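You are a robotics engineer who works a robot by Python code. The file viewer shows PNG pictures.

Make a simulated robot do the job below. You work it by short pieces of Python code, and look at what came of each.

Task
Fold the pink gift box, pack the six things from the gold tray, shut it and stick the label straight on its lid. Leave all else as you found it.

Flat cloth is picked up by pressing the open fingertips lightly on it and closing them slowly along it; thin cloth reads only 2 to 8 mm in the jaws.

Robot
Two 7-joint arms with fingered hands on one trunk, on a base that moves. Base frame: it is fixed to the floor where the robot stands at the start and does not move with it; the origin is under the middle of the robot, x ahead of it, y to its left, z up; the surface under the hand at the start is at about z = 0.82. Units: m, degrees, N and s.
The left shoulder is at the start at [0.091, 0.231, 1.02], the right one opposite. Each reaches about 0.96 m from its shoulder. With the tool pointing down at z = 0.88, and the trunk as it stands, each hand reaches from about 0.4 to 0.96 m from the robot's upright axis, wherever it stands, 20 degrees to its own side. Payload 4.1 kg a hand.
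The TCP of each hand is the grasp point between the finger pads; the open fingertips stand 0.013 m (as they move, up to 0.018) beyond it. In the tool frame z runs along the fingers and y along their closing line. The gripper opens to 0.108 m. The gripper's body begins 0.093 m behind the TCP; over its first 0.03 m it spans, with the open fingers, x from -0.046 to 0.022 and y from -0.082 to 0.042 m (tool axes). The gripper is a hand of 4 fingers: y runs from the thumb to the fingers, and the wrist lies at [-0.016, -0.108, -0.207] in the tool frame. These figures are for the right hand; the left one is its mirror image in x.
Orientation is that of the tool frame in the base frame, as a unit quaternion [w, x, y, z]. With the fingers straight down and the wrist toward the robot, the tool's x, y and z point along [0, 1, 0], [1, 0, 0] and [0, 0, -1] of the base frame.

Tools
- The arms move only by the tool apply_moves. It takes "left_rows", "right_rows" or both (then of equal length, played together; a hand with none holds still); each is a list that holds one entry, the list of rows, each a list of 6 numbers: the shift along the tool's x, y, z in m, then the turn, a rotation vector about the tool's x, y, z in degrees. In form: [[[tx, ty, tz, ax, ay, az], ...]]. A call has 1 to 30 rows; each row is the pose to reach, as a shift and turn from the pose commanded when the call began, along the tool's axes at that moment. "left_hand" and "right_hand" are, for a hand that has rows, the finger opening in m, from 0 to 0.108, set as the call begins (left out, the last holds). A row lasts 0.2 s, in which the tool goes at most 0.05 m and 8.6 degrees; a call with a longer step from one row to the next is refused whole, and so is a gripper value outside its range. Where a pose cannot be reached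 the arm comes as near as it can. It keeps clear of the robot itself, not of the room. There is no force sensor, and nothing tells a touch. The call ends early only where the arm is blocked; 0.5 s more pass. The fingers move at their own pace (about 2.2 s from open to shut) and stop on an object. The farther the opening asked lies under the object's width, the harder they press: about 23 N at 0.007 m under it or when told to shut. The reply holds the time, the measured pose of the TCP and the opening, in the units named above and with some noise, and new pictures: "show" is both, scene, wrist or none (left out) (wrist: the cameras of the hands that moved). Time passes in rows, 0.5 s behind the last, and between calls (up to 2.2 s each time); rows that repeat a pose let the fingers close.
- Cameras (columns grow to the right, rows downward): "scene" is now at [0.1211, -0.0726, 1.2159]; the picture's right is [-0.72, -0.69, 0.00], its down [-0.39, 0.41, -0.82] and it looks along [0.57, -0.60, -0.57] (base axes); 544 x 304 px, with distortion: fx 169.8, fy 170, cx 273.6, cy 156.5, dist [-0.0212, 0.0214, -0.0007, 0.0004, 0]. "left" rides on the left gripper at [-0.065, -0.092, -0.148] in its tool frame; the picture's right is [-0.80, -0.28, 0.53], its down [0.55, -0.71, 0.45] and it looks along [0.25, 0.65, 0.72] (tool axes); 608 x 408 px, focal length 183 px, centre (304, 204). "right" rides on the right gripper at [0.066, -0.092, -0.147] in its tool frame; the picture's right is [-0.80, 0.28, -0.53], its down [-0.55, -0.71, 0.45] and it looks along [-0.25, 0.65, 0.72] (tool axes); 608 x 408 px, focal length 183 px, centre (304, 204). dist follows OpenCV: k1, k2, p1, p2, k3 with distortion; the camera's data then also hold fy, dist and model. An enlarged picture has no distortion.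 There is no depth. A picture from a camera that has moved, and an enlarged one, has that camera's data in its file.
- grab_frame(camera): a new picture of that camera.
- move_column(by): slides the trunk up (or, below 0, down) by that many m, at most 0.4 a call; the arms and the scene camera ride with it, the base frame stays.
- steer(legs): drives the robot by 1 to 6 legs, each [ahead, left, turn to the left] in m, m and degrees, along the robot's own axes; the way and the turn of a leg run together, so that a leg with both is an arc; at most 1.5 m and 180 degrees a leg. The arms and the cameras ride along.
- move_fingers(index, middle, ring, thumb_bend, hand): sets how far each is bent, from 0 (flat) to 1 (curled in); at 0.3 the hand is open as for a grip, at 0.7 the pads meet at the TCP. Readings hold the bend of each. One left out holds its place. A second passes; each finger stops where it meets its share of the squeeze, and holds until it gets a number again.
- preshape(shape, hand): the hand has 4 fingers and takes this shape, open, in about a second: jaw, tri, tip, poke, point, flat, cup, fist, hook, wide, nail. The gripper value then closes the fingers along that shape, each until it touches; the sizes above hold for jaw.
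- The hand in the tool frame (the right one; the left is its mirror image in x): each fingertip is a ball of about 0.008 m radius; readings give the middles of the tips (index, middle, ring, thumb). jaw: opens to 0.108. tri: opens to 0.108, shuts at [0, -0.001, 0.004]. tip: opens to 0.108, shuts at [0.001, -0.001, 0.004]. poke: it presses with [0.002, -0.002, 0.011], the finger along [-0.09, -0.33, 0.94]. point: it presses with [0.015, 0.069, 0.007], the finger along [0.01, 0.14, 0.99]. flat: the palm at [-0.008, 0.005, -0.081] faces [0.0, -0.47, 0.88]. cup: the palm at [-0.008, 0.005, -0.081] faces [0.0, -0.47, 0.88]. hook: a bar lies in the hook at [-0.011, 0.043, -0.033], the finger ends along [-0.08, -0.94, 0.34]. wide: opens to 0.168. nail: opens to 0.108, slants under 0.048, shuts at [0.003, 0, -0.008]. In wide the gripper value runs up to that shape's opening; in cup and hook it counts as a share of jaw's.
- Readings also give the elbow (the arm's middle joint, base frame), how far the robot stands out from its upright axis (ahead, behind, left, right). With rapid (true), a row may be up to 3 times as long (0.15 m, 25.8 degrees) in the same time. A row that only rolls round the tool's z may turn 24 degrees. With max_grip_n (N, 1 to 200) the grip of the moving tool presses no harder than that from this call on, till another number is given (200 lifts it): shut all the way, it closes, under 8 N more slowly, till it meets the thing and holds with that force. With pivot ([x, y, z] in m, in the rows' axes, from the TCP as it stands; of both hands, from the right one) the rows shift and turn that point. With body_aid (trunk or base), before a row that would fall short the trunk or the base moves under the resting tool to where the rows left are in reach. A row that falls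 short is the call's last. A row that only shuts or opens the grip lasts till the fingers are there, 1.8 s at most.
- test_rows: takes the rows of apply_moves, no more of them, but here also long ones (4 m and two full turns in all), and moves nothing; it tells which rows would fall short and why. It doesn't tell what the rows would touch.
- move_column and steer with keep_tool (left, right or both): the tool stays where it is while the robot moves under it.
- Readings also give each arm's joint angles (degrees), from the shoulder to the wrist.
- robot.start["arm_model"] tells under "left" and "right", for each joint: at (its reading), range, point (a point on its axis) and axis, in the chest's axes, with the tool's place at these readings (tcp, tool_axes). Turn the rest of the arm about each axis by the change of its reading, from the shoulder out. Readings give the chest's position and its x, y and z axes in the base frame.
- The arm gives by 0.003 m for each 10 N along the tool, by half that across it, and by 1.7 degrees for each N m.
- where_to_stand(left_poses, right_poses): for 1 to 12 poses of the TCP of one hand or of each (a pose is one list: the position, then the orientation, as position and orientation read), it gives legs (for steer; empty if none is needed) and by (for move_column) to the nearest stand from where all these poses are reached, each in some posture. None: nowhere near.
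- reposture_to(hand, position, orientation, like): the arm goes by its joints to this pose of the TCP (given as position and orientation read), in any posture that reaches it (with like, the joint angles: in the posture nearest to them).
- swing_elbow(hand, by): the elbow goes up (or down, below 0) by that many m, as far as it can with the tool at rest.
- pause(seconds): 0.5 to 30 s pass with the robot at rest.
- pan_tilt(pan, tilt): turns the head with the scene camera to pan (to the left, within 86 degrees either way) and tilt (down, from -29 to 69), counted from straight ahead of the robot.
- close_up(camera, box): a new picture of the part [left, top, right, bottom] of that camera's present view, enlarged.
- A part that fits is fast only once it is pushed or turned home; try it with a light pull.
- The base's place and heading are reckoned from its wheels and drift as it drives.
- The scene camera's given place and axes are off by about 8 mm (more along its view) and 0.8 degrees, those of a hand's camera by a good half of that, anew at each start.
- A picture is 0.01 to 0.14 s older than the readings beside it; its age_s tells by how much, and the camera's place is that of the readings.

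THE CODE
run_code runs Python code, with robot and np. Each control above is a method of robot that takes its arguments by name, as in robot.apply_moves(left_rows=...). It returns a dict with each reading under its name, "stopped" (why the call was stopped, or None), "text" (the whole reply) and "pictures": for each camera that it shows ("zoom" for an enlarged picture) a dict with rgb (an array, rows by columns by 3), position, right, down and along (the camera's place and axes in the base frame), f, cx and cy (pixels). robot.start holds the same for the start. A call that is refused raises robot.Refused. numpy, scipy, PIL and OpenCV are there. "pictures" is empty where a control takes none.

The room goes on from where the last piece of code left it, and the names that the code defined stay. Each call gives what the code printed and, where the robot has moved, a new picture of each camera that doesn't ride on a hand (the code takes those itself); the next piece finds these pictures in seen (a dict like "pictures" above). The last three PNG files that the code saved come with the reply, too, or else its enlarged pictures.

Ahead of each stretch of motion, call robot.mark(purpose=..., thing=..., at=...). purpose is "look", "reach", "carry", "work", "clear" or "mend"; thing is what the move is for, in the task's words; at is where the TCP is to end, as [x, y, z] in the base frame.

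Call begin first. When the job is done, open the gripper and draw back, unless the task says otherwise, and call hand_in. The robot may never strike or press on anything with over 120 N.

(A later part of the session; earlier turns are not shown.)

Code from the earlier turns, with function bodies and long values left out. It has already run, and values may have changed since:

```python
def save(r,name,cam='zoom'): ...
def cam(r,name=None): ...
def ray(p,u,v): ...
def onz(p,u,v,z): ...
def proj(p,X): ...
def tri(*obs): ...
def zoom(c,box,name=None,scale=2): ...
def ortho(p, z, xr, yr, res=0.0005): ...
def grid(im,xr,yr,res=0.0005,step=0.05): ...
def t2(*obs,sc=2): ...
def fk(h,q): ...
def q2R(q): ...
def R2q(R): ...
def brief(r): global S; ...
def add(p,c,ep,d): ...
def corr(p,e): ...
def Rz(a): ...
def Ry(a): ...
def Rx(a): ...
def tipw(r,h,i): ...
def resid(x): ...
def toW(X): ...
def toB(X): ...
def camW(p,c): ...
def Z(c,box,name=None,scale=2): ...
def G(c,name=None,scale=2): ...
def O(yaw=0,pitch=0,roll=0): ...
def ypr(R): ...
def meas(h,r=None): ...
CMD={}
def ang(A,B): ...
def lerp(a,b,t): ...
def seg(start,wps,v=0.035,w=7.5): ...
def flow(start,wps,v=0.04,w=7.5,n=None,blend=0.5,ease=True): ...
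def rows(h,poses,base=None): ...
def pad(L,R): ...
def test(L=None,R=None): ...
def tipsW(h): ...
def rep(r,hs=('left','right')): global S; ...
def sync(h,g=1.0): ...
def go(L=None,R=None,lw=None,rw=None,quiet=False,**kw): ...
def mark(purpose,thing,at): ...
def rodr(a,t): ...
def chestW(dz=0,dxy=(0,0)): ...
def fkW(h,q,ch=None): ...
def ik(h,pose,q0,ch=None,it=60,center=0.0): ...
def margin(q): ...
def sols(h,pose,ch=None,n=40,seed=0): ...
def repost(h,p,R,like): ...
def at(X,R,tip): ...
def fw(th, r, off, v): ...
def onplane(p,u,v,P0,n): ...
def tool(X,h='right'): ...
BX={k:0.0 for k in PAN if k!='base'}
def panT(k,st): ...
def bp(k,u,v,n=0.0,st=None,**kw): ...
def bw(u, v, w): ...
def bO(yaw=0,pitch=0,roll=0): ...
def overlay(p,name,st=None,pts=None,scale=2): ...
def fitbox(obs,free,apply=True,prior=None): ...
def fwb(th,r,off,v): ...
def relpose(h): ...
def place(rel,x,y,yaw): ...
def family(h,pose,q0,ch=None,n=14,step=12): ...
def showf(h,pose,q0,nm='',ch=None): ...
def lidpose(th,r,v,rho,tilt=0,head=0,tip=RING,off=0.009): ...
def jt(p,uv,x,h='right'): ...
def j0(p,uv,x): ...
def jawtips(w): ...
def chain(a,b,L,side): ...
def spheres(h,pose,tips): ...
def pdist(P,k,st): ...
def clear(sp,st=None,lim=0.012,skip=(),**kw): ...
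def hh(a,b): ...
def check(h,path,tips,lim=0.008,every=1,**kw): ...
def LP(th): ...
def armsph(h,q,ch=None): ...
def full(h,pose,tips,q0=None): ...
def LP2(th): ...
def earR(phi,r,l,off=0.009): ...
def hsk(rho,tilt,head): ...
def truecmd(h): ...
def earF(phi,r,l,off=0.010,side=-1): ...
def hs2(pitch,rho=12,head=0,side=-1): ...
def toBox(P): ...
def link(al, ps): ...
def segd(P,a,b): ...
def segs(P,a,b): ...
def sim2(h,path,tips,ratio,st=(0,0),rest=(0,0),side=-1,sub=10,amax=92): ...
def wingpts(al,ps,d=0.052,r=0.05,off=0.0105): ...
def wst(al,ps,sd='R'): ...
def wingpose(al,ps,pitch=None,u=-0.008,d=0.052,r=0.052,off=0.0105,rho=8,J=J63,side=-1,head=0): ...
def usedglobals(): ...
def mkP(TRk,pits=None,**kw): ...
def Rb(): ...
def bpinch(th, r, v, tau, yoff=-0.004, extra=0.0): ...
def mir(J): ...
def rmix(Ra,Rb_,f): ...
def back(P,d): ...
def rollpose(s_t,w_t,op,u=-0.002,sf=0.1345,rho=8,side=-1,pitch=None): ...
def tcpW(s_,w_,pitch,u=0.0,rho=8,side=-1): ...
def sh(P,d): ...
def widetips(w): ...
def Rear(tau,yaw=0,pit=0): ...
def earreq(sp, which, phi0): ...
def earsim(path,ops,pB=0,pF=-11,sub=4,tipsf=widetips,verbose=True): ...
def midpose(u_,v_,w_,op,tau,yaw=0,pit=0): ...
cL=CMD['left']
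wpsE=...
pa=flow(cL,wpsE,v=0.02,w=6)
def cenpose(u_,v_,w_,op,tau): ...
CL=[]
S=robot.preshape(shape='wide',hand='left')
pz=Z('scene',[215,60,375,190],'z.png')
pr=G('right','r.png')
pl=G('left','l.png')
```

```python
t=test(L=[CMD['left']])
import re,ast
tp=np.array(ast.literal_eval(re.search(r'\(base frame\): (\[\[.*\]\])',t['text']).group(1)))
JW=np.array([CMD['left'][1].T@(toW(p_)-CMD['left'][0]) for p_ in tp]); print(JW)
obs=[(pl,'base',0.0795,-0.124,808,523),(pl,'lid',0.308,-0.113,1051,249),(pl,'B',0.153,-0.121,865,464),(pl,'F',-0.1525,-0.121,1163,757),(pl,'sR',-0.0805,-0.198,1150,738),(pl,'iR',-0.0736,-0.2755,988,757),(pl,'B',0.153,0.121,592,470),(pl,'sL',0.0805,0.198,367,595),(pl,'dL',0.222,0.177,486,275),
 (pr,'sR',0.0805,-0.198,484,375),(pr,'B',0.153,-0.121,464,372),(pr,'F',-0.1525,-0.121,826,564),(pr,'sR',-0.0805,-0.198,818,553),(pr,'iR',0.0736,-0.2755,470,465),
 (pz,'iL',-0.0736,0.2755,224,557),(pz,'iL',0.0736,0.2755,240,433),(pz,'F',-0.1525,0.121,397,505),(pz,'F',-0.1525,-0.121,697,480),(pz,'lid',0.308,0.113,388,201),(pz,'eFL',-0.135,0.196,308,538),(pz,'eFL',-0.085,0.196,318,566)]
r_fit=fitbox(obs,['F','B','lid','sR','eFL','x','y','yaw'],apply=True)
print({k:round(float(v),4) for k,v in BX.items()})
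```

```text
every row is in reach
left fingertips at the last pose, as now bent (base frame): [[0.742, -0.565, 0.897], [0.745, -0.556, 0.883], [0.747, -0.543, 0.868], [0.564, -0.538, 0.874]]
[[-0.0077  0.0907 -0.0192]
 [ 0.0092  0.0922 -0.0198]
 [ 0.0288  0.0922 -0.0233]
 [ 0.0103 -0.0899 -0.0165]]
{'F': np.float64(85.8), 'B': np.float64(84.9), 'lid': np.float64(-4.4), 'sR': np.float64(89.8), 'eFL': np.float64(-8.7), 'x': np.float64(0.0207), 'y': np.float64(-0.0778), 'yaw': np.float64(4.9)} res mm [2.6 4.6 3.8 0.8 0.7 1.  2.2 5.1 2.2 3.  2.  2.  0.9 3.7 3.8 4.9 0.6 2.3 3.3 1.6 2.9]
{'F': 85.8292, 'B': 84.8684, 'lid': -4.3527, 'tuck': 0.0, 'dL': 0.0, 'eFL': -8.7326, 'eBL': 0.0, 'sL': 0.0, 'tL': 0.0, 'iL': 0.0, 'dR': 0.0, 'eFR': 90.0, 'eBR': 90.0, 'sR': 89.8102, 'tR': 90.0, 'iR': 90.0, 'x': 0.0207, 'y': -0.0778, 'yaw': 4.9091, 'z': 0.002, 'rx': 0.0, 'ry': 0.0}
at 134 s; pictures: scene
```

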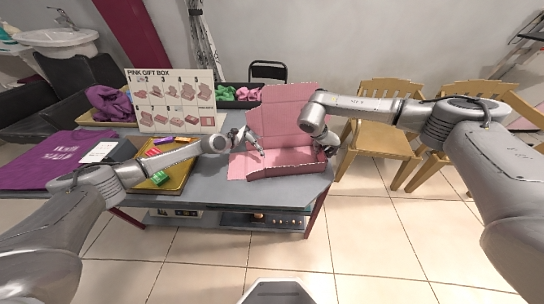

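```python
BX.update(x=0.021,y=-0.0785,yaw=4.7,lid=-3)
def widetips(w):
    if w<=0.108: return mir(jawtips(w))
    f=(w-0.108)/0.06; J0=mir(jawtips(0.108)); J=J0+(JW-J0)*f; J[:,2]=J0[:,2]+(JW[:,2]-J0[:,2])*f**1.4
    return J
cL=CMD['left']
wpsE=[midpose(0.165,0.150,0.062,0.168,33,-3,3),midpose(0.108,0.172,0.042,0.168,45,-4,15),midpose(0.072,0.169,0.036,0.168,52,-4,19),midpose(0.048,0.162,0.036,0.168,54,-2,13),midpose(0.043,0.158,0.038,0.168,55,1,3)]
pa=flow(cL,wpsE,v=0.02,w=6)
print(len(pa))
def cenpose(u_,v_,w_,op,tau,yaw=0,pit=0):
    J=widetips(op); return at(bw(u_,v_,w_),Rear(tau,yaw,pit),(J[1]+J[3])/2)
CL=[]
for k in range(1,12):
    op=max(0.065,0.168-0.01*k); half=op/2+0.0075
    uf=np.interp(k,[0,10],[0.043,0.040]); 
    CL.append((cenpose(uf-half,np.interp(k,[0,6,11],[0.158,0.156,0.140]),np.interp(k,[0,5],[0.043,0.038]),op,55,np.interp(k,[0,11],[1,3]),np.interp(k,[0,5],[3,0])),op))
for v_ in (0.125,0.11,0.10,0.095): CL.append((cenpose(-0.0005,v_,0.038,0.065,55,4),0.065))
earsim([cL]+pa+[c_[0] for c_ in CL],[0.168]*(len(pa)+1)+[c_[1] for c_ in CL])
t=test(L=pa+[c_[0] for c_ in CL])
```

```text
11
0 0.168 mid [0.179 0.12  0.061] th [-0.003  0.127  0.054] B 0  F -11  [  48.   46.  -64.   79.  -82.    8. -143.] 0.0001 
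1 0.168 mid [0.175 0.129 0.061] th [-0.008  0.137  0.059] B 0  F -11  [  49.   48.  -65.   80.  -82.   10. -142.] 0.0002 
2 0.168 mid [0.165 0.144 0.059] th [-0.018  0.154  0.067] B 0  F -11  [  50.   51.  -66.   83.  -81.   13. -140.] 0.0000 
3 0.168 mid [0.149 0.154 0.054] th [-0.033  0.167  0.074] B 0  F -11  [  54.   55.  -70.   86.  -84.   16. -132.] 0.0001 
4 0.168 mid [0.13  0.161 0.048] th [-0.049  0.175  0.08 ] B 0  F -11  [  58.   57.  -74.   88.  -88.   20. -125.] 0.0001 
5 0.168 mid [0.111 0.167 0.042] th [-0.066  0.181  0.085] B 0  F -11  [  61.   59.  -77.   91.  -90.   25. -120.] 0.0000 
6 0.168 mid [0.091 0.169 0.037] th [-0.083  0.183  0.09 ] B 6 i6@50 F -11  [  64.   59.  -79.   94.  -93.   29. -115.] 0.0000 eBL~i6(out)-1
7 0.168 mid [0.072 0.167 0.034] th [-0.102  0.18   0.091] B 32 i8@33 F -11  [  67.   60.  -81.   97.  -98.   33. -109.] 0.0000 eBL~i8(out)-1
8 0.168 mid [0.055 0.163 0.034] th [-0.121  0.173  0.081] B 58 i8@38 F -11  [  68.   60.  -82.  103. -111.   34.  -95.] 0.0001 eBL~i8(out)-1
9 0.168 mid [0.045 0.16  0.034] th [-0.135  0.164  0.064] B 70 i8@43 F -11  [  66.   59.  -80.  109. -129.   38.  -80.] 0.0002 eFL~t0(in)2 eBL~i8(out)-1
10 0.168 mid [0.043 0.158 0.035] th [-0.139  0.158  0.051] B 73 i8@45 F 7 tb3@49 [  63.   58.  -77.  113. -140.   43.  -73.] 0.0000 eFL~tb3(out)-1 eBL~i8(out)-1
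11 0.168 mid [0.042 0.157 0.035] th [-0.141  0.155  0.045] B 75 i8@45 F 8  [  62.   57.  -76.  115. -145.   45.  -71.] 0.0000 eFL~tb3(out)-1 eBL~i8(out)-1
12 0.158 mid [0.042 0.159 0.037] th [-0.131  0.156  0.045] B 75  F 9  [  62.   58.  -76.  115. -144.   44.  -72.] 0.0001 eFL~tb3(out)-1 eBL~i8(out)1
13 0.148 mid [0.042 0.159 0.037] th [-0.121  0.155  0.043] B 75  F 9  [  62.   58.  -76.  114. -145.   44.  -72.] 0.0000 eFL~tb3(out)-1 eBL~i8(out)1
14 0.138 mid [0.041 0.159 0.037] th [-0.111  0.155  0.041] B 75  F 14 t0@50 [  62.   59.  -76.  114. -145.   44.  -72.] 0.0000 eFL~t0(out)-1 eBL~i8(out)1
15 0.128 mid [0.041 0.159 0.037] th [-0.102  0.154  0.04 ] B 75  F 20 t0@52 [  62.   59.  -75.  114. -145.   44.  -72.] 0.0000 eFL~t0(out)-1 eBL~i8(out)1
16 0.118 mid [0.041 0.159 0.037] th [-0.092  0.153  0.039] B 75  F 26 t0@54 [  62.   59.  -75.  113. -146.   43.  -72.] 0.0000 eFL~t0(out)-1 eBL~i8(out)1
17 0.108 mid [0.041 0.159 0.037] th [-0.082  0.153  0.039] B 75  F 30 t0@57 [  63.   59.  -75.  113. -145.   43.  -72.] 0.0001 eFL~t0(out)-2 eBL~i8(out)1
18 0.098 mid [0.041 0.156 0.037] th [-0.072  0.149  0.039] B 76 i8@47 F 39 t1@47 [  63.   58.  -75.  112. -145.   43.  -72.] 0.0000 eFL~t1(out)-1 eBL~i8(out)-1
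19 0.088 mid [0.04  0.153 0.036] th [-0.062  0.146  0.04 ] B 80 i8@46 F 56 t3@32 [  63.   58.  -76.  111. -144.   43.  -73.] 0.0000 eFL~t3(out)-1 eBL~i8(out)-1
20 0.078 mid [0.04  0.15  0.036] th [-0.053  0.142  0.04 ] B 84 i8@45 F 69 t3@37 [  64.   57.  -76.  110. -144.   43.  -73.] 0.0000 eFL~t3(out)-1 eBL~i8(out)-1
21 0.068 mid [0.04  0.147 0.036] th [-0.043  0.139  0.04 ] B 88 i8@44 F 78 t3@43 [  64.   56.  -76.  109. -144.   43.  -73.] 0.0000 eFL~t3(out)-1 eBL~i8(out)-1
22 0.065 mid [0.04  0.144 0.036] th [-0.04   0.136  0.04 ] B 92 i8@44 F 83 t3@45 [  64.   56.  -76.  109. -144.   43.  -73.] 0.0000 eFL~t3(out)-1 eBL~i8(out)-1
23 0.065 mid [0.039 0.13  0.036] th [-0.04  0.12  0.04] B 111 i8@44 F 104 t3@42 [  64.   54.  -75.  109. -145.   46.  -71.] 0.0000 eFL~t3(out)-1 eBL~i8(out)-1
24 0.065 mid [0.039 0.115 0.036] th [-0.04   0.105  0.04 ] B 127 i8@48 F 123 t3@45 [  64.   51.  -74.  108. -146.   48.  -70.] 0.0003 eFL~t3(out)-1 eBL~i8(out)-1
25 0.065 mid [0.039 0.105 0.036] th [-0.04   0.095  0.04 ] B 136 i8@53 F 133 t3@49 [  65.   50.  -74.  107. -146.   49.  -70.] 0.0001 eFL~t3(out)-1 eBL~i8(out)-1
26 0.065 mid [0.039 0.1   0.036] th [-0.04  0.09  0.04] B 140 i8@56 F 137 t3@52 [  65.   49.  -74.  107. -146.   49.  -70.] 0.0000 eFL~t3(out)-1 eBL~i8(out)-1
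every row is in reach
left fingertips at the last pose, as now bent (base frame): [[0.654, -0.568, 0.885], [0.655, -0.554, 0.875], [0.655, -0.536, 0.868], [0.473, -0.553, 0.872]]
at 134 s; pictures: scene
```

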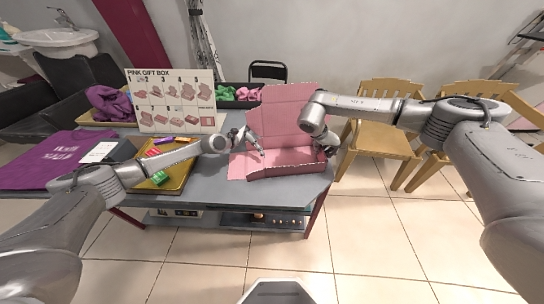

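```python
cR=CMD['right']
paR=[sh(cR,[0,0,-0.0025*min(1,(i+1)/3)]) for i in range(len(pa))]
mark('work','left ears of the pink gift box',pa[-1][0])
go(L=pa,R=paR)
pz=Z('scene',[205,60,365,190],'z.png'); pl=G('left','l.png')
print([toBox(x_) for x_ in tipsW('left')])
```

```text
t 136.4 stopped None chest z 1.1894
  l [-0.0427  0.0615  0.0456] [  9.4  -8.2 -35. ] err mm [-3.3  7.  13.7] deg 3.8 w 0.1681 wide [0.12, 0.14, 0.11, 0.0]
     tips [[-0.0083, 0.0914, -0.0199], [0.0094, 0.0921, -0.019], [0.0278, 0.0919, -0.0236], [0.0108, -0.0908, -0.018]] q [64.2, 58.9, -76.6, 112.4, -134.4, 42.2, -77.1] elb [-0.24  0.49  0.33]
  r [ 0.0335 -0.209   0.0357] [-85.3  -4.8   8. ] err mm [0.8 1.  5.2] deg 0.3 w 0.0033 jaw [0.72, 0.72, 0.71, 0.57]
     tips [[0.0059, -0.0007, 0.003], [-0.0087, 0.0001, 0.0042], [-0.0277, 0.0049, -0.0015], [-0.0014, -0.0209, 0.0009]] q [72.6, 42.8, -75.6, 85.4, -122.1, 102.0, -36.0] elb [-0.17 -0.41  0.33]
[array([0.0412, 0.1495, 0.0558]), array([0.0406, 0.1634, 0.0449]), array([0.0396, 0.1811, 0.0381]), array([-0.1412,  0.1639,  0.0646])]
at 137 s; pictures: scene, z.png, l.png
```

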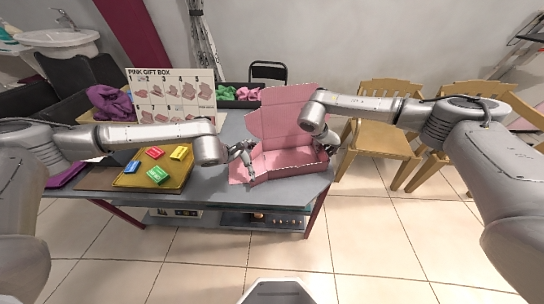

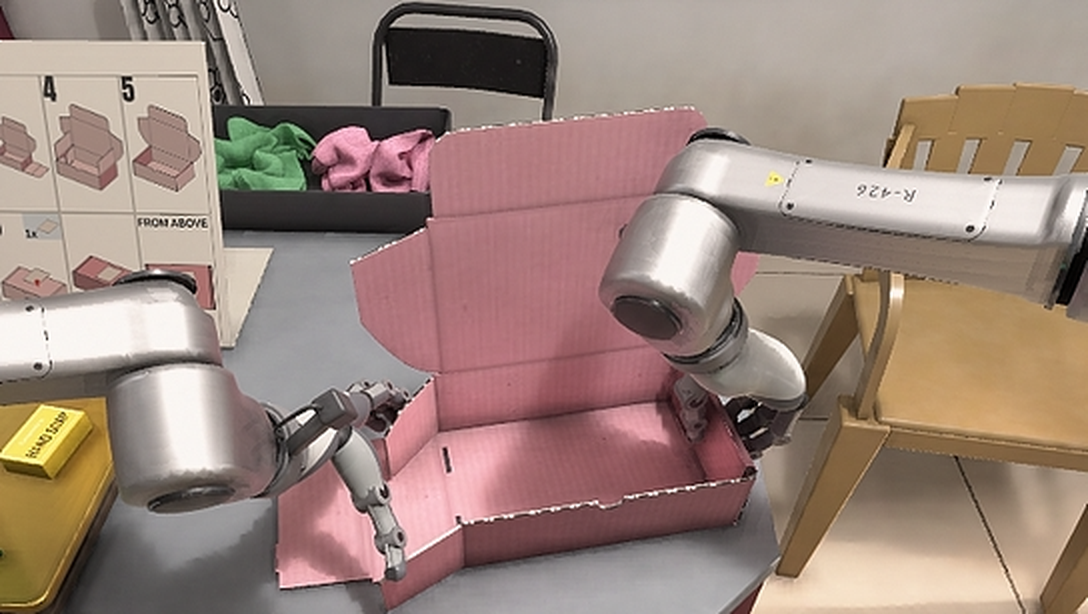

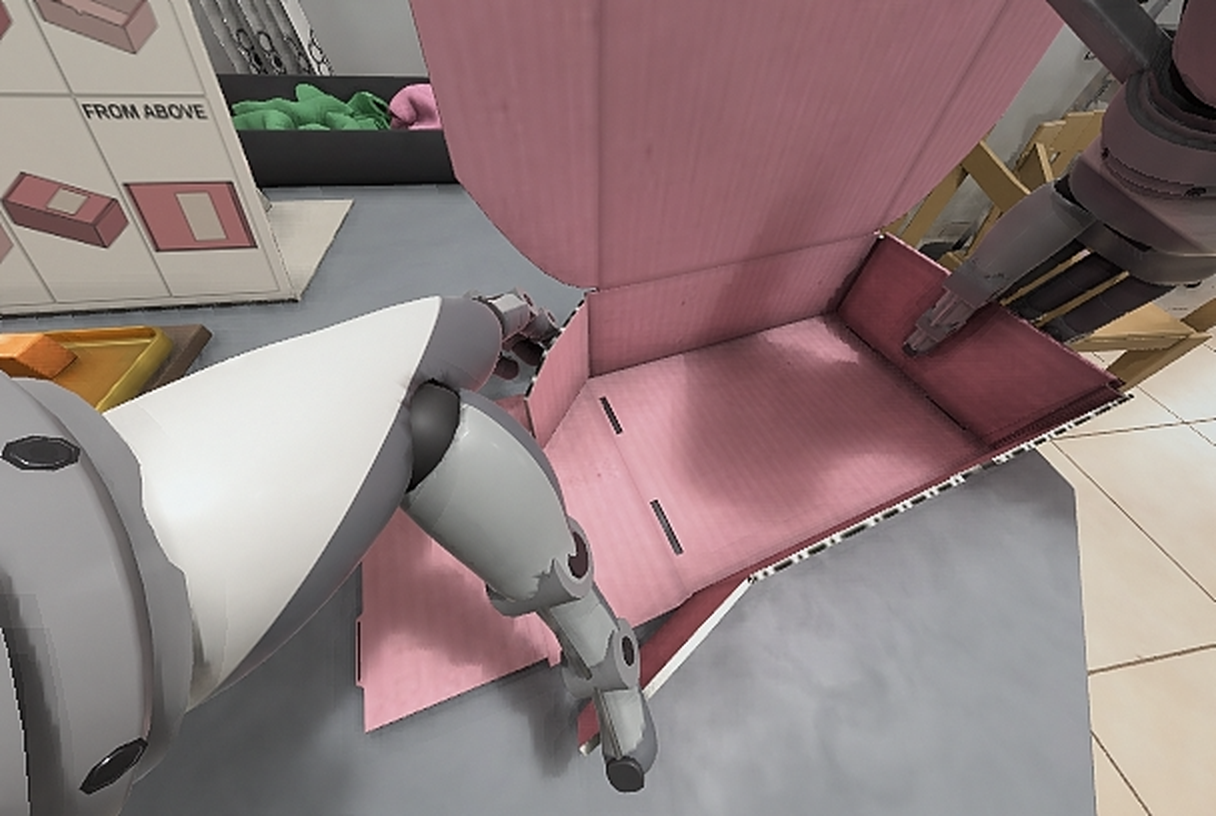

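```python
pr=G('right','r.png')
BX.update(eBL=55,eFL=-25,yaw=9,x=0.01)
obs=[(pl,'base',0.0795,-0.124,836,311),(pl,'B',0.153,-0.121,880,232),(pl,'F',-0.1525,-0.121,1131,397),(pl,'F',-0.1525,0.121,750,578),(pl,'B',0.153,0.121,585,292),(pl,'base',0.0795,0.124,589,378),(pl,'iL',-0.0736,0.2755,365,733),(pl,'eFL',-0.135,0.196,584,752),(pl,'eBL',0.135,0.196,526,398),(pl,'eBL',0.085,0.196,541,448),
 (pz,'iL',-0.0736,0.2755,279,587),(pz,'F',-0.1525,0.121,457,522),(pz,'F',-0.1525,-0.121,756,475),(pz,'lid',0.308,0.113,427,219),(pz,'B',0.153,0.121,433,375),(pz,'base',0.0795,0.124,438,432),(pz,'base',-0.0795,0.124,464,566),(pz,'base',-0.0795,-0.124,738,525)]
r_fit=fitbox(obs,['F','B','lid','eBL','eFL','x','y','yaw'],apply=True)
print({k:round(float(v),4) for k,v in BX.items()})
overlay(pl,'l.png'); overlay(pz,'z.png'); overlay(pr,'r.png')
print([toBox(x_) for x_ in tipsW('left')]);print([toBox(x_) for x_ in tipsW('right')])
sp=spheres('left',meas('left'),JW); print(clear(sp,lim=0.01)); print([(s_[0],np.round(toBox(s_[1]),3).tolist(),s_[2]) for s_ in sp if s_[0].startswith('t')])
```

```text
{'F': np.float64(83.5), 'B': np.float64(85.4), 'lid': np.float64(1.7), 'eBL': np.float64(44.8), 'eFL': np.float64(-19.4), 'x': np.float64(0.0129), 'y': np.float64(-0.0806), 'yaw': np.float64(10.0)} res mm [3.4 2.6 0.4 1.  2.3 3.4 4.  1.2 1.4 1.7 1.1 3.  1.7 0.8 1.6 2.2 3.8 2.7]
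{'F': 83.496, 'B': 85.3658, 'lid': 1.6743, 'tuck': 0.0, 'dL': 0.0, 'eFL': -19.3663, 'eBL': 44.7958, 'sL': 0.0, 'tL': 0.0, 'iL': 0.0, 'dR': 0.0, 'eFR': 90.0, 'eBR': 90.0, 'sR': 89.8102, 'tR': 90.0, 'iR': 90.0, 'x': 0.0129, 'y': -0.0806, 'yaw': 10.0049, 'z': 0.002, 'rx': 0.0, 'ry': 0.0}
[array([0.0632, 0.1457, 0.0558]), array([0.0639, 0.1596, 0.0449]), array([0.0645, 0.1773, 0.0381]), array([-0.1171,  0.177 ,  0.0646])]
[array([ 0.0043, -0.1297,  0.0336]), array([-0.01  , -0.129 ,  0.0303]), array([-0.03  , -0.1325,  0.0329]), array([-0.0016, -0.1091,  0.0364])]
eFL~t2(in)-2 eBL~i8(out)-8
[('tb0', [-0.042, 0.21, 0.129], 0.017), ('tb1', [-0.049, 0.202, 0.116], 0.017), ('tb2', [-0.057, 0.193, 0.103], 0.016), ('tb3', [-0.064, 0.184, 0.091], 0.012), ('t0', [-0.077, 0.182, 0.084], 0.0105), ('t1', [-0.09, 0.18, 0.077], 0.0097), ('t2', [-0.103, 0.178, 0.07], 0.0089), ('t3', [-0.116, 0.176, 0.064], 0.0081)]
at 137 s; pictures: l.png, z.png, r.png
```

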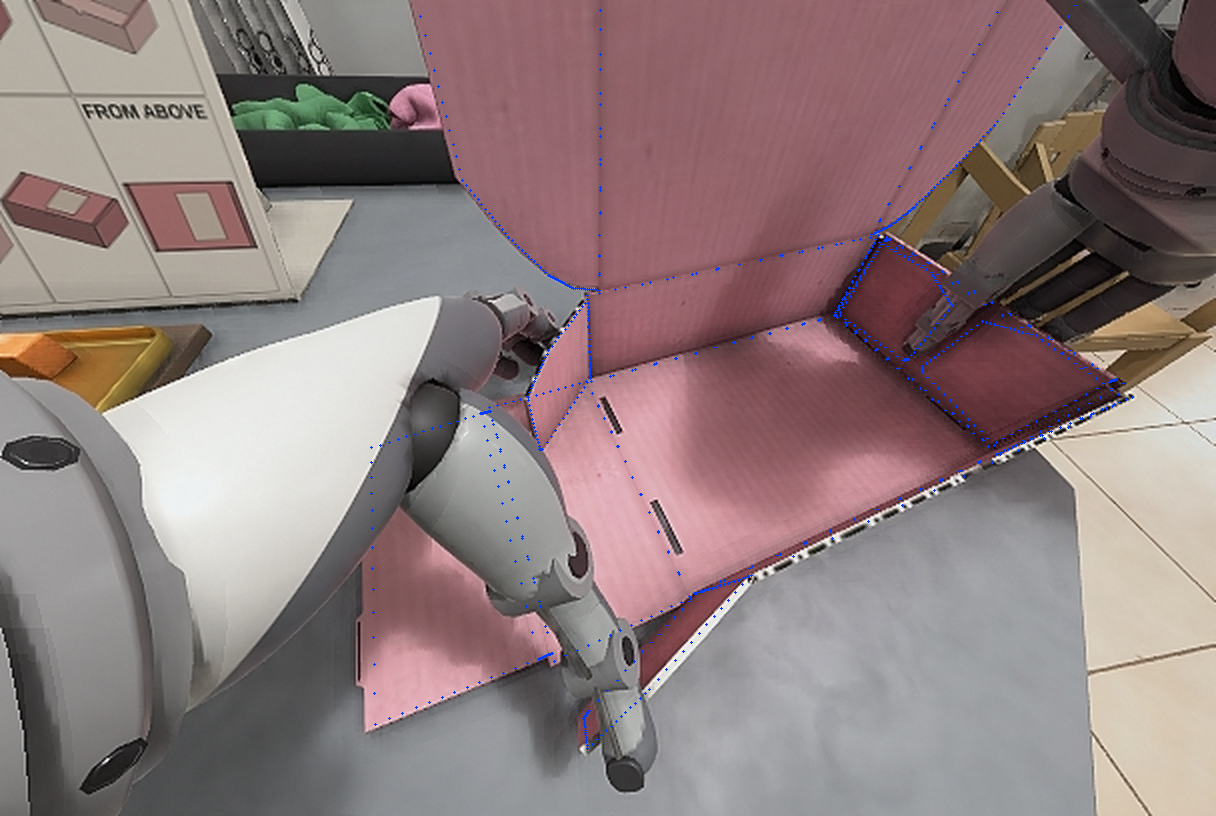

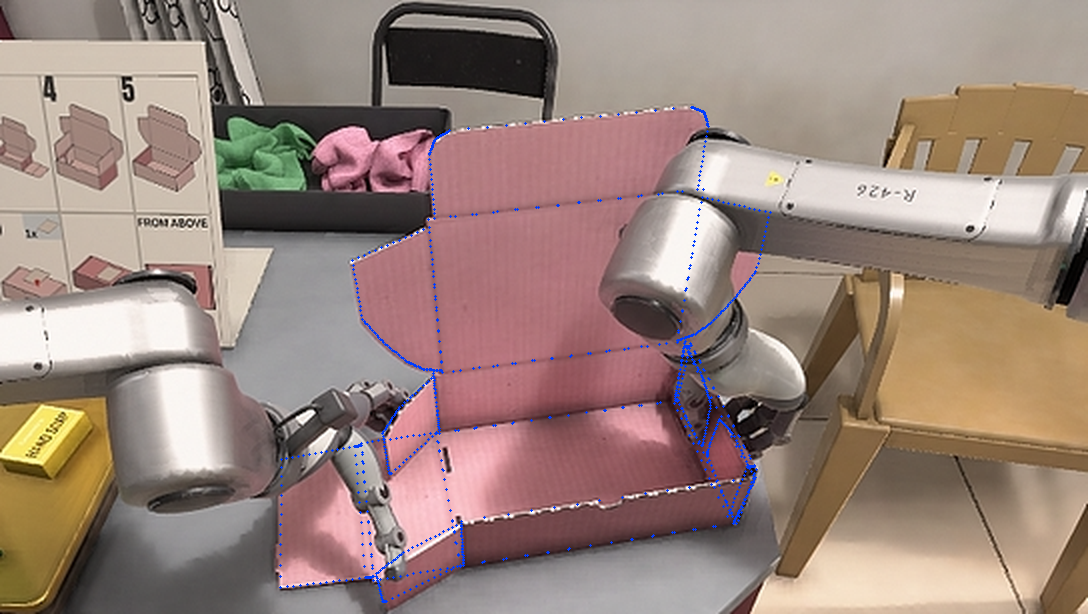

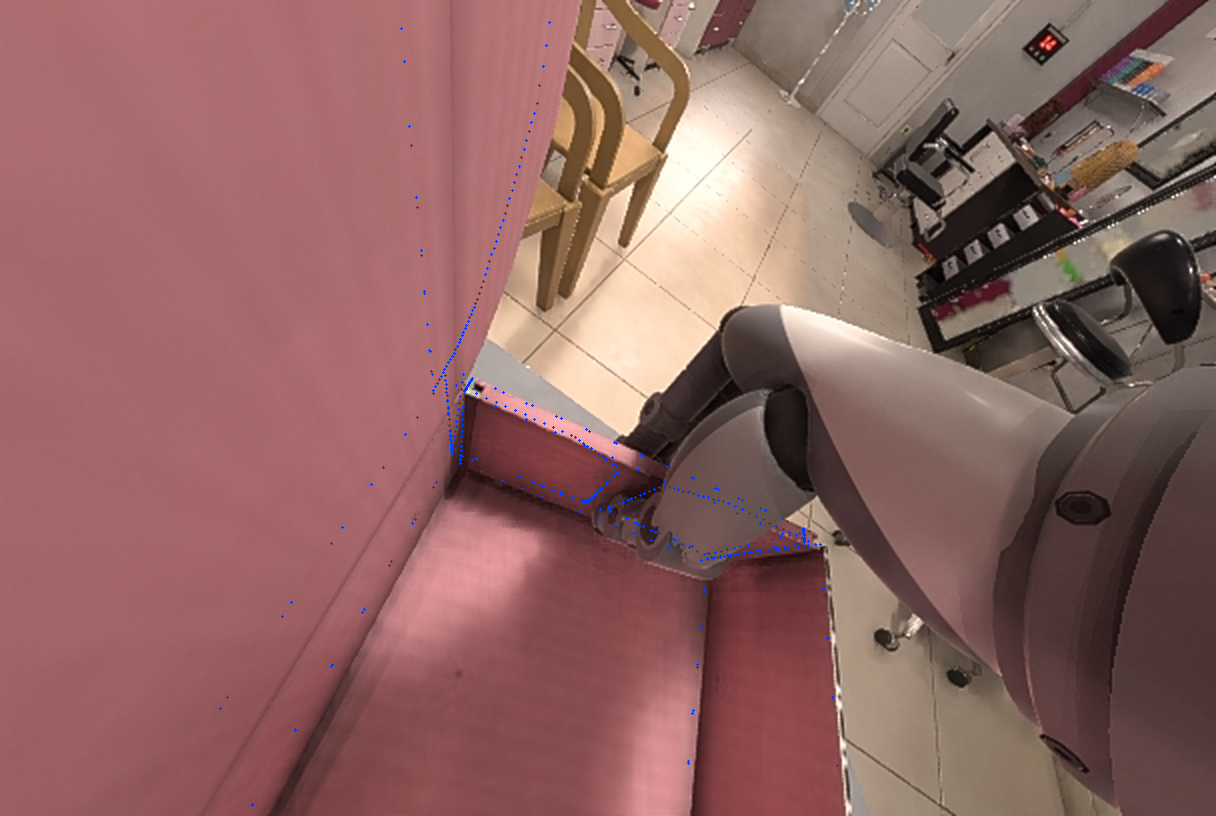

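```python
from scipy.optimize import least_squares
def twopt(T_,M_,op,tau):
    J=widetips(op); d_=bw(*M_)-bw(*T_); d_/=np.linalg.norm(d_)
    def f(x_):
        e=Rear(tau,x_[0],x_[1])@(J[1]-J[3]); return e/np.linalg.norm(e)-d_
    x_=least_squares(f,[0.,0.]).x
    return at(bw(*T_),Rear(tau,*x_),J[3])
CL=[]
for k in range(0,12):
    op=max(0.065,0.168-0.01*k); sp_=op+0.015
    uf=np.interp(k,[0,3,10],[0.064,0.063,0.041])
    T_=(uf-sp_,np.interp(k,[0,4,7,11],[0.177,0.174,0.165,0.146]),np.interp(k,[0,2,6,11],[0.0635,0.062,0.053,0.042]))
    M_=(uf,np.interp(k,[0,4,7,11],[0.160,0.161,0.160,0.150]),np.interp(k,[0,6,11],[0.045,0.042,0.038]))
    CL.append((twopt(T_,M_,op,55),op))
print(toBox(meas('left')[0]),toBox(CL[0][0][0]),ypr(meas('left')[1]),ypr(CL[0][0][1]))
earsim([c_[0] for c_ in CL],[c_[1] for c_ in CL],pB=50,pF=-15)
t=test(L=[c_[0] for c_ in CL])
```

```text
[-0.0301  0.1496  0.0456] [-0.0329  0.1505  0.0453] [  9.4  -8.2 -35. ] [  9.1  -8.3 -34.7]
0 0.168 mid [0.06  0.159 0.043] th [-0.12   0.179  0.064] B 62  F -15  [  64.   59.  -77.  113. -134.   42.  -78.] 0.0000 eFL~t2(out)-1 eBL~i8(out)-1
1 0.158 mid [0.06  0.16  0.043] th [-0.111  0.177  0.063] B 62  F -5 t2@60 [  65.   60.  -77.  112. -132.   41.  -79.] 0.0002 eFL~t2(out)-2 eBL~i8(out)-0
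2 0.148 mid [0.06  0.16  0.042] th [-0.101  0.176  0.062] B 62  F 6 t2@59 [  66.   60.  -78.  111. -131.   40.  -80.] 0.0002 eFL~t2(out)-2 eBL~i8(out)-0
3 0.138 mid [0.06  0.16  0.042] th [-0.091  0.175  0.06 ] B 62  F 16 t2@59 [  66.   61.  -78.  111. -131.   40.  -81.] 0.0001 eFL~t2(out)-1 eBL~i8(out)0
4 0.128 mid [0.058 0.161 0.042] th [-0.084  0.174  0.057] B 62  F 22 t2@60 [  66.   61.  -78.  111. -132.   39.  -81.] 0.0000 eFL~t2(out)-1 eBL~i8(out)-1
5 0.118 mid [0.055 0.161 0.042] th [-0.077  0.171  0.055] B 64 i8@38 F 29 t2@59 [  65.   61.  -77.  111. -133.   40.  -79.] 0.0001 eFL~t2(out)-1 eBL~i8(out)-1
6 0.108 mid [0.053 0.16  0.042] th [-0.069  0.168  0.053] B 66 i8@39 F 35 t2@59 [  65.   61.  -76.  111. -135.   41.  -78.] 0.0002 eFL~t2(out)-1 eBL~i8(out)-1
7 0.098 mid [0.05  0.16  0.041] th [-0.063  0.165  0.051] B 68 i8@41 F 40 t2@58 [  64.   60.  -76.  112. -137.   42.  -77.] 0.0002 eFL~t2(out)-1 eBL~i8(out)-1
8 0.088 mid [0.047 0.158 0.04 ] th [-0.056  0.16   0.049] B 73 i8@42 F 48 t3@49 [  64.   59.  -75.  112. -138.   43.  -76.] 0.0002 eFL~t3(out)-1 eBL~i8(out)-1
9 0.078 mid [0.044 0.155 0.04 ] th [-0.049  0.155  0.046] B 77 i8@44 F 57 t3@50 [  63.   59.  -74.  112. -141.   44.  -74.] 0.0000 eFL~t3(out)-1 eBL~i8(out)-1
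10 0.068 mid [0.041 0.153 0.039] th [-0.042  0.151  0.044] B 81 i8@46 F 65 t3@52 [  62.   58.  -73.  112. -143.   46.  -73.] 0.0000 eFL~t3(out)-1 eBL~i8(out)-1
11 0.065 mid [0.041 0.15  0.038] th [-0.039  0.146  0.042] B 84 i8@44 F 71 t3@51 [  61.   57.  -72.  113. -146.   48.  -70.] 0.0000 eFL~t3(out)-1 eBL~i8(out)-1
every row is in reach
left fingertips at the last pose, as now bent (base frame): [[0.638, -0.514, 0.888], [0.639, -0.5, 0.877], [0.639, -0.482, 0.87], [0.456, -0.5, 0.875]]
at 137 s; pictures: scene
```

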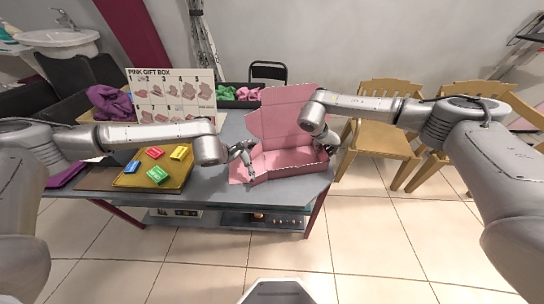

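```python
paL=[c_[0] for c_ in CL[1:]]
paL[0]=sh(paL[0],[0,0,0.002])
mark('work','left ears of the pink gift box',paL[-1][0])
go(L=paL,lw=0.065)
pz=Z('scene',[205,60,365,190],'z.png'); pl=G('left','l.png')
print([toBox(x_) for x_ in tipsW('left')])
```

```text
t 140.9 stopped None chest z 1.1904
  l [-0.0104  0.0621  0.0466] [  9.7   0.  -34.9] err mm [ 0.8  0.4 -0.2] deg 0.2 w 0.1423 wide [0.2, 0.23, 0.22, 0.0]
     tips [[-0.0085, 0.081, -0.0114], [0.0105, 0.0751, -0.0066], [0.0279, 0.0759, -0.0087], [0.0089, -0.0744, -0.0052]] q [60.9, 56.8, -71.7, 113.6, -146.4, 48.7, -70.7] elb [-0.24  0.48  0.31]
  r [ 0.0341 -0.2083  0.034 ] [-85.3  -5.    7.8] err mm [1.4 1.7 3.5] deg 0.3 w 0.0019 jaw [0.71, 0.72, 0.71, 0.56]
     tips [[0.0081, -0.0022, 0.0025], [-0.0095, 0.0003, 0.0029], [-0.0277, 0.0049, -0.0015], [-0.0009, -0.0209, 0.0015]] q [72.6, 42.9, -75.5, 86.0, -122.0, 102.2, -35.6] elb [-0.17 -0.41  0.33]
[array([0.0828, 0.1438, 0.0609]), array([0.077 , 0.1567, 0.046 ]), array([0.0779, 0.1722, 0.0378]), array([-0.0725,  0.1552,  0.0457])]
at 141 s; pictures: scene, z.png, l.png
```

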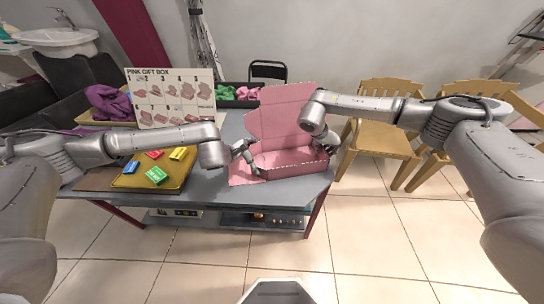

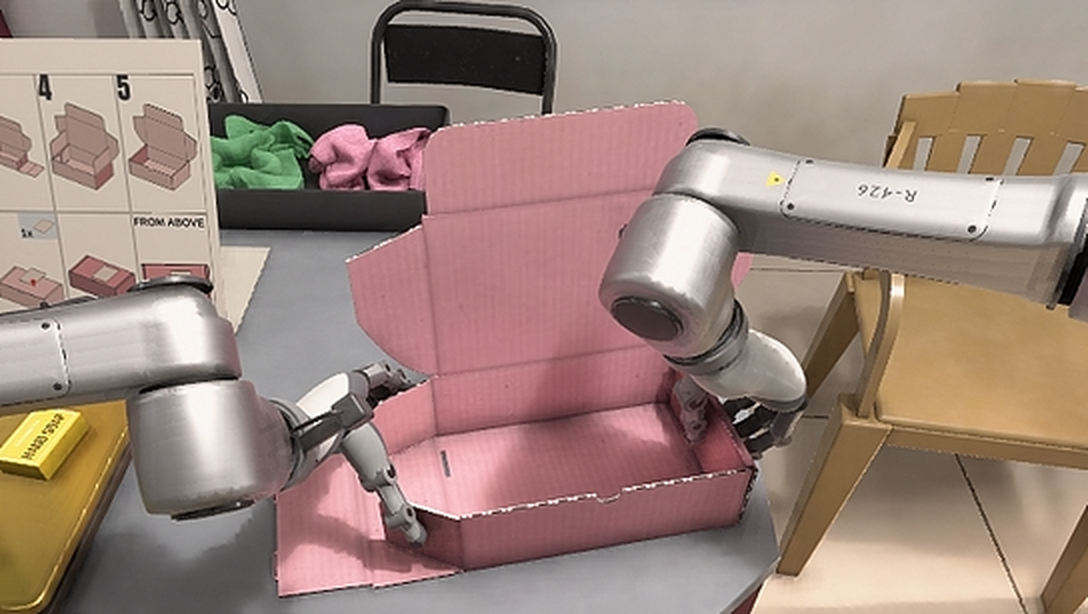

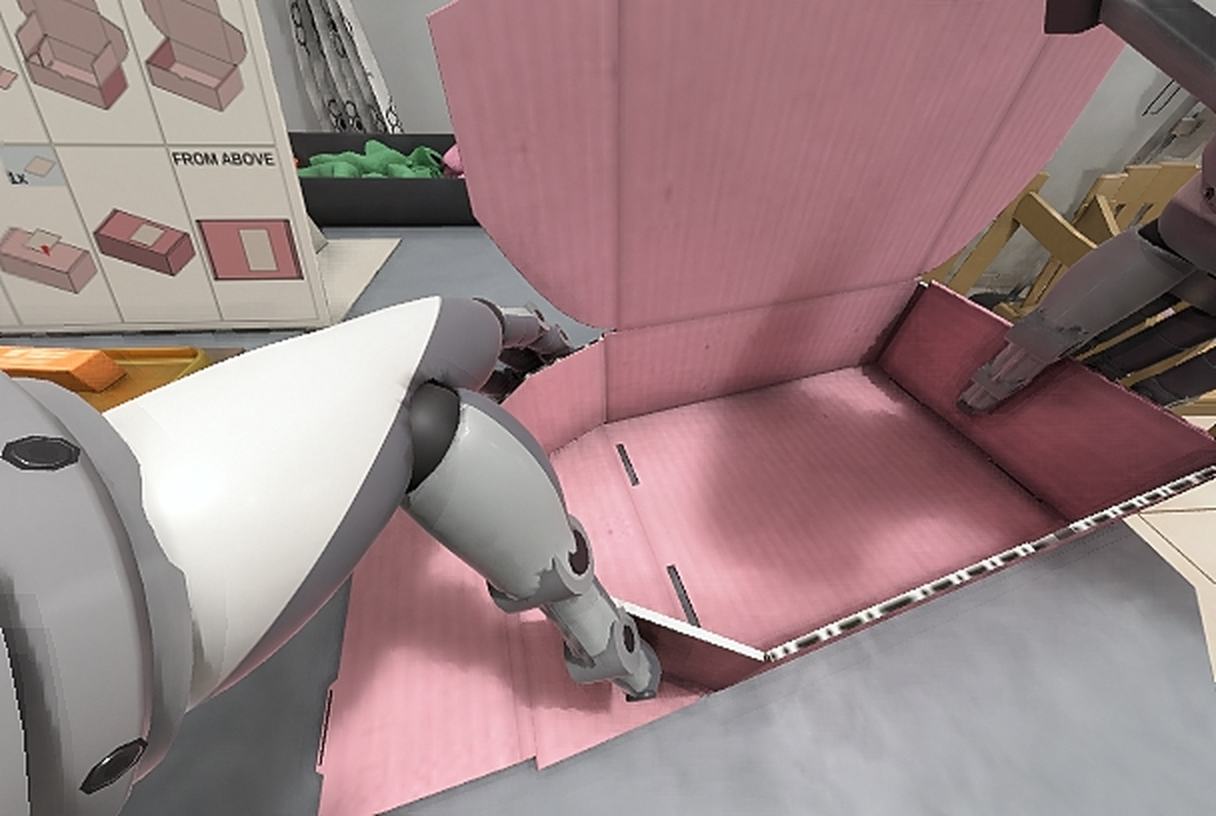

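```python
def tipsnow(h):
    t=robot.test_rows(**{h+'_rows':[[[0,0,0,0,0,0]]]})
    tp=np.array(ast.literal_eval(re.search(r'\(base frame\): (\[\[.*\]\])',t['text']).group(1)))
    return np.array([CMD[h][1].T@(toW(p_)-CMD[h][0]) for p_ in tp])
print(tipsnow('left'))
BX.update(eBL=20,eFL=35)
obs=[(pl,'base',0.0795,-0.124,866,363),(pl,'B',0.153,-0.121,921,278),(pl,'F',-0.1525,0.121,768,659),(pl,'B',0.153,0.121,604,334),(pl,'base',0.0795,0.124,607,424),(pl,'sL',-0.0805,0.198,538,769),(pl,'eBL',0.147,0.171,527,376),(pl,'eFL',-0.147,0.171,630,607),
 (pz,'iL',-0.0736,0.2755,279,596),(pz,'F',-0.1525,0.121,461,519),(pz,'F',-0.1525,-0.121,754,467),(pz,'lid',0.308,0.113,422,215),(pz,'B',0.153,0.121,430,379),(pz,'base',0.0795,0.124,435,437),(pz,'base',-0.0795,0.124,464,572),(pz,'base',-0.0795,-0.124,739,523)]
r_fit=fitbox(obs,['F','B','lid','eBL','eFL','x','y','yaw'],apply=True)
print([toBox(x_) for x_ in tipsW('left')])
print(S['text'])
```

```text
[[-0.0074  0.0794 -0.0082]
 [ 0.0105  0.0735 -0.0037]
 [ 0.0282  0.0746 -0.0063]
 [ 0.0096 -0.0736 -0.0036]]
{'F': np.float64(88.8), 'B': np.float64(86.0), 'lid': np.float64(-3.5), 'eBL': np.float64(15.7), 'eFL': np.float64(36.9), 'x': np.float64(0.0114), 'y': np.float64(-0.081), 'yaw': np.float64(11.8)} res mm [5.7 1.2 2.7 1.9 2.8 4.  1.8 4.7 2.7 1.2 1.5 1.2 1.  2.4 1.9 2.1]
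[array([0.0888, 0.1413, 0.0609]), array([0.0834, 0.1543, 0.046 ]), array([0.0848, 0.1698, 0.0378]), array([-0.0661,  0.1575,  0.0457])]
clock: 140.9
left_position: [0.5475, -0.5191, 0.8666]
left_orientation: [0.213, 0.672, 0.677, -0.211]
left_grip_width: 0.1423
left_shape: wide
left_bend: [0.2, 0.23, 0.22, 0.0]
left_fingertips: [[-0.0085, 0.081, -0.0114], [0.0105, 0.0751, -0.0066], [0.0279, 0.0759, -0.0087], [0.0089, -0.0744, -0.0052]]
left_joint angles: [60.9, 56.8, -71.7, 113.6, -146.4, 48.7, -70.7]
left_elbow: [0.3853, -0.0692, 1.1296]
right_position: [0.5476, -0.7932, 0.854]
right_orientation: [-0.041, 0.996, -0.037, 0.07]
right_grip_width: 0.0019
right_shape: jaw
right_bend: [0.71, 0.72, 0.71, 0.56]
right_fingertips: [[0.0081, -0.0022, 0.0025], [-0.0095, 0.0003, 0.0029], [-0.0277, 0.0049, -0.0015], [-0.0009, -0.0209, 0.0015]]
right_joint angles: [72.6, 42.9, -75.5, 86.0, -122.0, 102.2, -35.6]
right_elbow: [0.3128, -0.9582, 1.1514]
left joints allow a turn about the tool's z of: [160.0, -310.0]
trunk travel left (down, up): [-0.699, 0.241]
robot x, y, heading: [-0.0511, -0.4975, -8.7]
stands out: [0.697, 0.289, 0.558, 0.47]
chest position: [-0.0512, -0.4996, 1.1904]
chest axes: [[0.9876, -0.1569, -0.0037], [0.1569, 0.9876, -0.0003], [0.0037, -0.0003, 1.0]]
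head pan, tilt: [0.0, 48.1]
at 141 s; pictures: scene
```

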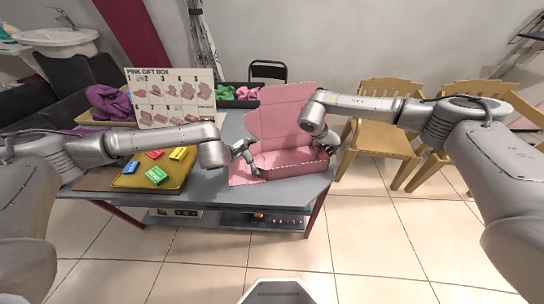

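```python
BX.update(yaw=11.4,x=0.0118)
CL=[]
for k in range(1,9):
    op=max(0.064,0.14-0.01*k)
    CL.append((cenpose(np.interp(k,[0,3],[0.007,0.0]),np.interp(k,[0,2,5,8],[0.158,0.162,0.158,0.146]),np.interp(k,[0,4],[0.044,0.040]),op,55,np.interp(k,[0,8],[-1,2]),0),op))
earsim([c_[0] for c_ in CL],[c_[1] for c_ in CL],pB=16,pF=37)
paL=[c_[0] for c_ in CL]
t=test(L=paL)
if 'short' not in t['text']:
    mark('work','left ears of the pink gift box',paL[-1][0])
    go(L=paL,lw=0.061,max_grip_n=200)
    pz=Z('scene',[205,60,365,190],'z.png'); pl=G('left','l.png')
    print([toBox(x_) for x_ in tipsW('left')])
```

```text
0 0.13 mid [0.077 0.159 0.042] th [-0.068  0.16   0.043] B 38  F 41  [  60.   58.  -71.  115. -147.   49.  -70.] 0.0001 eFL~t1(out)-1 eBL~i6(out)-1
1 0.12 mid [0.07  0.162 0.041] th [-0.065  0.162  0.043] B 46 i8@29 F 41  [  60.   59.  -71.  116. -147.   50.  -69.] 0.0000 eFL~t1(out)0 eBL~i8(out)-1
2 0.11 mid [0.062 0.162 0.04 ] th [-0.063  0.16   0.042] B 55 i8@33 F 41 t1@61 [  60.   58.  -71.  116. -148.   51.  -69.] 0.0000 eFL~t1(out)-1 eBL~i8(out)-1
3 0.1 mid [0.057 0.161 0.039] th [-0.057  0.158  0.041] B 61 i8@35 F 44 t3@43 [  59.   58.  -71.  116. -148.   51.  -68.] 0.0000 eFL~t3(out)-1 eBL~i8(out)-1
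4 0.09 mid [0.052 0.16  0.038] th [-0.052  0.156  0.042] B 65 i8@38 F 51 t3@45 [  59.   58.  -71.  116. -148.   52.  -68.] 0.0000 eFL~t3(out)-1 eBL~i8(out)-1
5 0.08 mid [0.047 0.157 0.038] th [-0.047  0.151  0.042] B 73 i8@41 F 59 t3@45 [  59.   57.  -70.  116. -149.   53.  -67.] 0.0000 eFL~t3(out)-1 eBL~i8(out)-1
6 0.07 mid [0.042 0.153 0.038] th [-0.042  0.147  0.042] B 79 i8@43 F 68 t3@46 [  59.   57.  -70.  116. -149.   54.  -67.] 0.0000 eFL~t3(out)-1 eBL~i8(out)-1
7 0.064 mid [0.039 0.15  0.038] th [-0.039  0.142  0.042] B 85 i8@45 F 74 t3@46 [  59.   56.  -70.  116. -149.   55.  -66.] 0.0000 eFL~t3(out)-1 eBL~i8(out)-1
every row is in reach
left fingertips at the last pose, as now bent (base frame): [[0.62, -0.517, 0.878], [0.613, -0.505, 0.864], [0.613, -0.489, 0.856], [0.467, -0.517, 0.864]]
t 143.2 stopped None chest z 1.1904
  l [-0.0155  0.0605  0.0467] [ 13.3   0.  -35.2] err mm [ 0.7  1.9 -0.1] deg 0.2 w 0.084 wide [0.39, 0.42, 0.39, 0.4]
     tips [[-0.0083, 0.0482, 0.006], [0.0101, 0.0456, 0.0045], [0.027, 0.0505, 0.0004], [0.0034, -0.0351, 0.0047]] q [59.4, 55.7, -69.9, 116.0, -149.4, 54.3, -66.6] elb [-0.24  0.48  0.3 ]
  r [ 0.0344 -0.2081  0.0337] [-85.3  -5.    7.8] err mm [1.7 1.9 3.2] deg 0.3 w 0.0034 jaw [0.71, 0.72, 0.71, 0.56]
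     tips [[0.0081, -0.0022, 0.0025], [-0.01, 0.0001, 0.003], [-0.0277, 0.0049, -0.0015], [-0.0009, -0.0209, 0.0015]] q [72.6, 42.9, -75.6, 86.0, -122.1, 102.2, -35.6] elb [-0.17 -0.41  0.33]
[array([0.0497, 0.1355, 0.0466]), array([0.0466, 0.1513, 0.0372]), array([0.051 , 0.1677, 0.0308]), array([-0.0339,  0.143 ,  0.0409])]
at 143 s; pictures: scene, z.png, l.png
```

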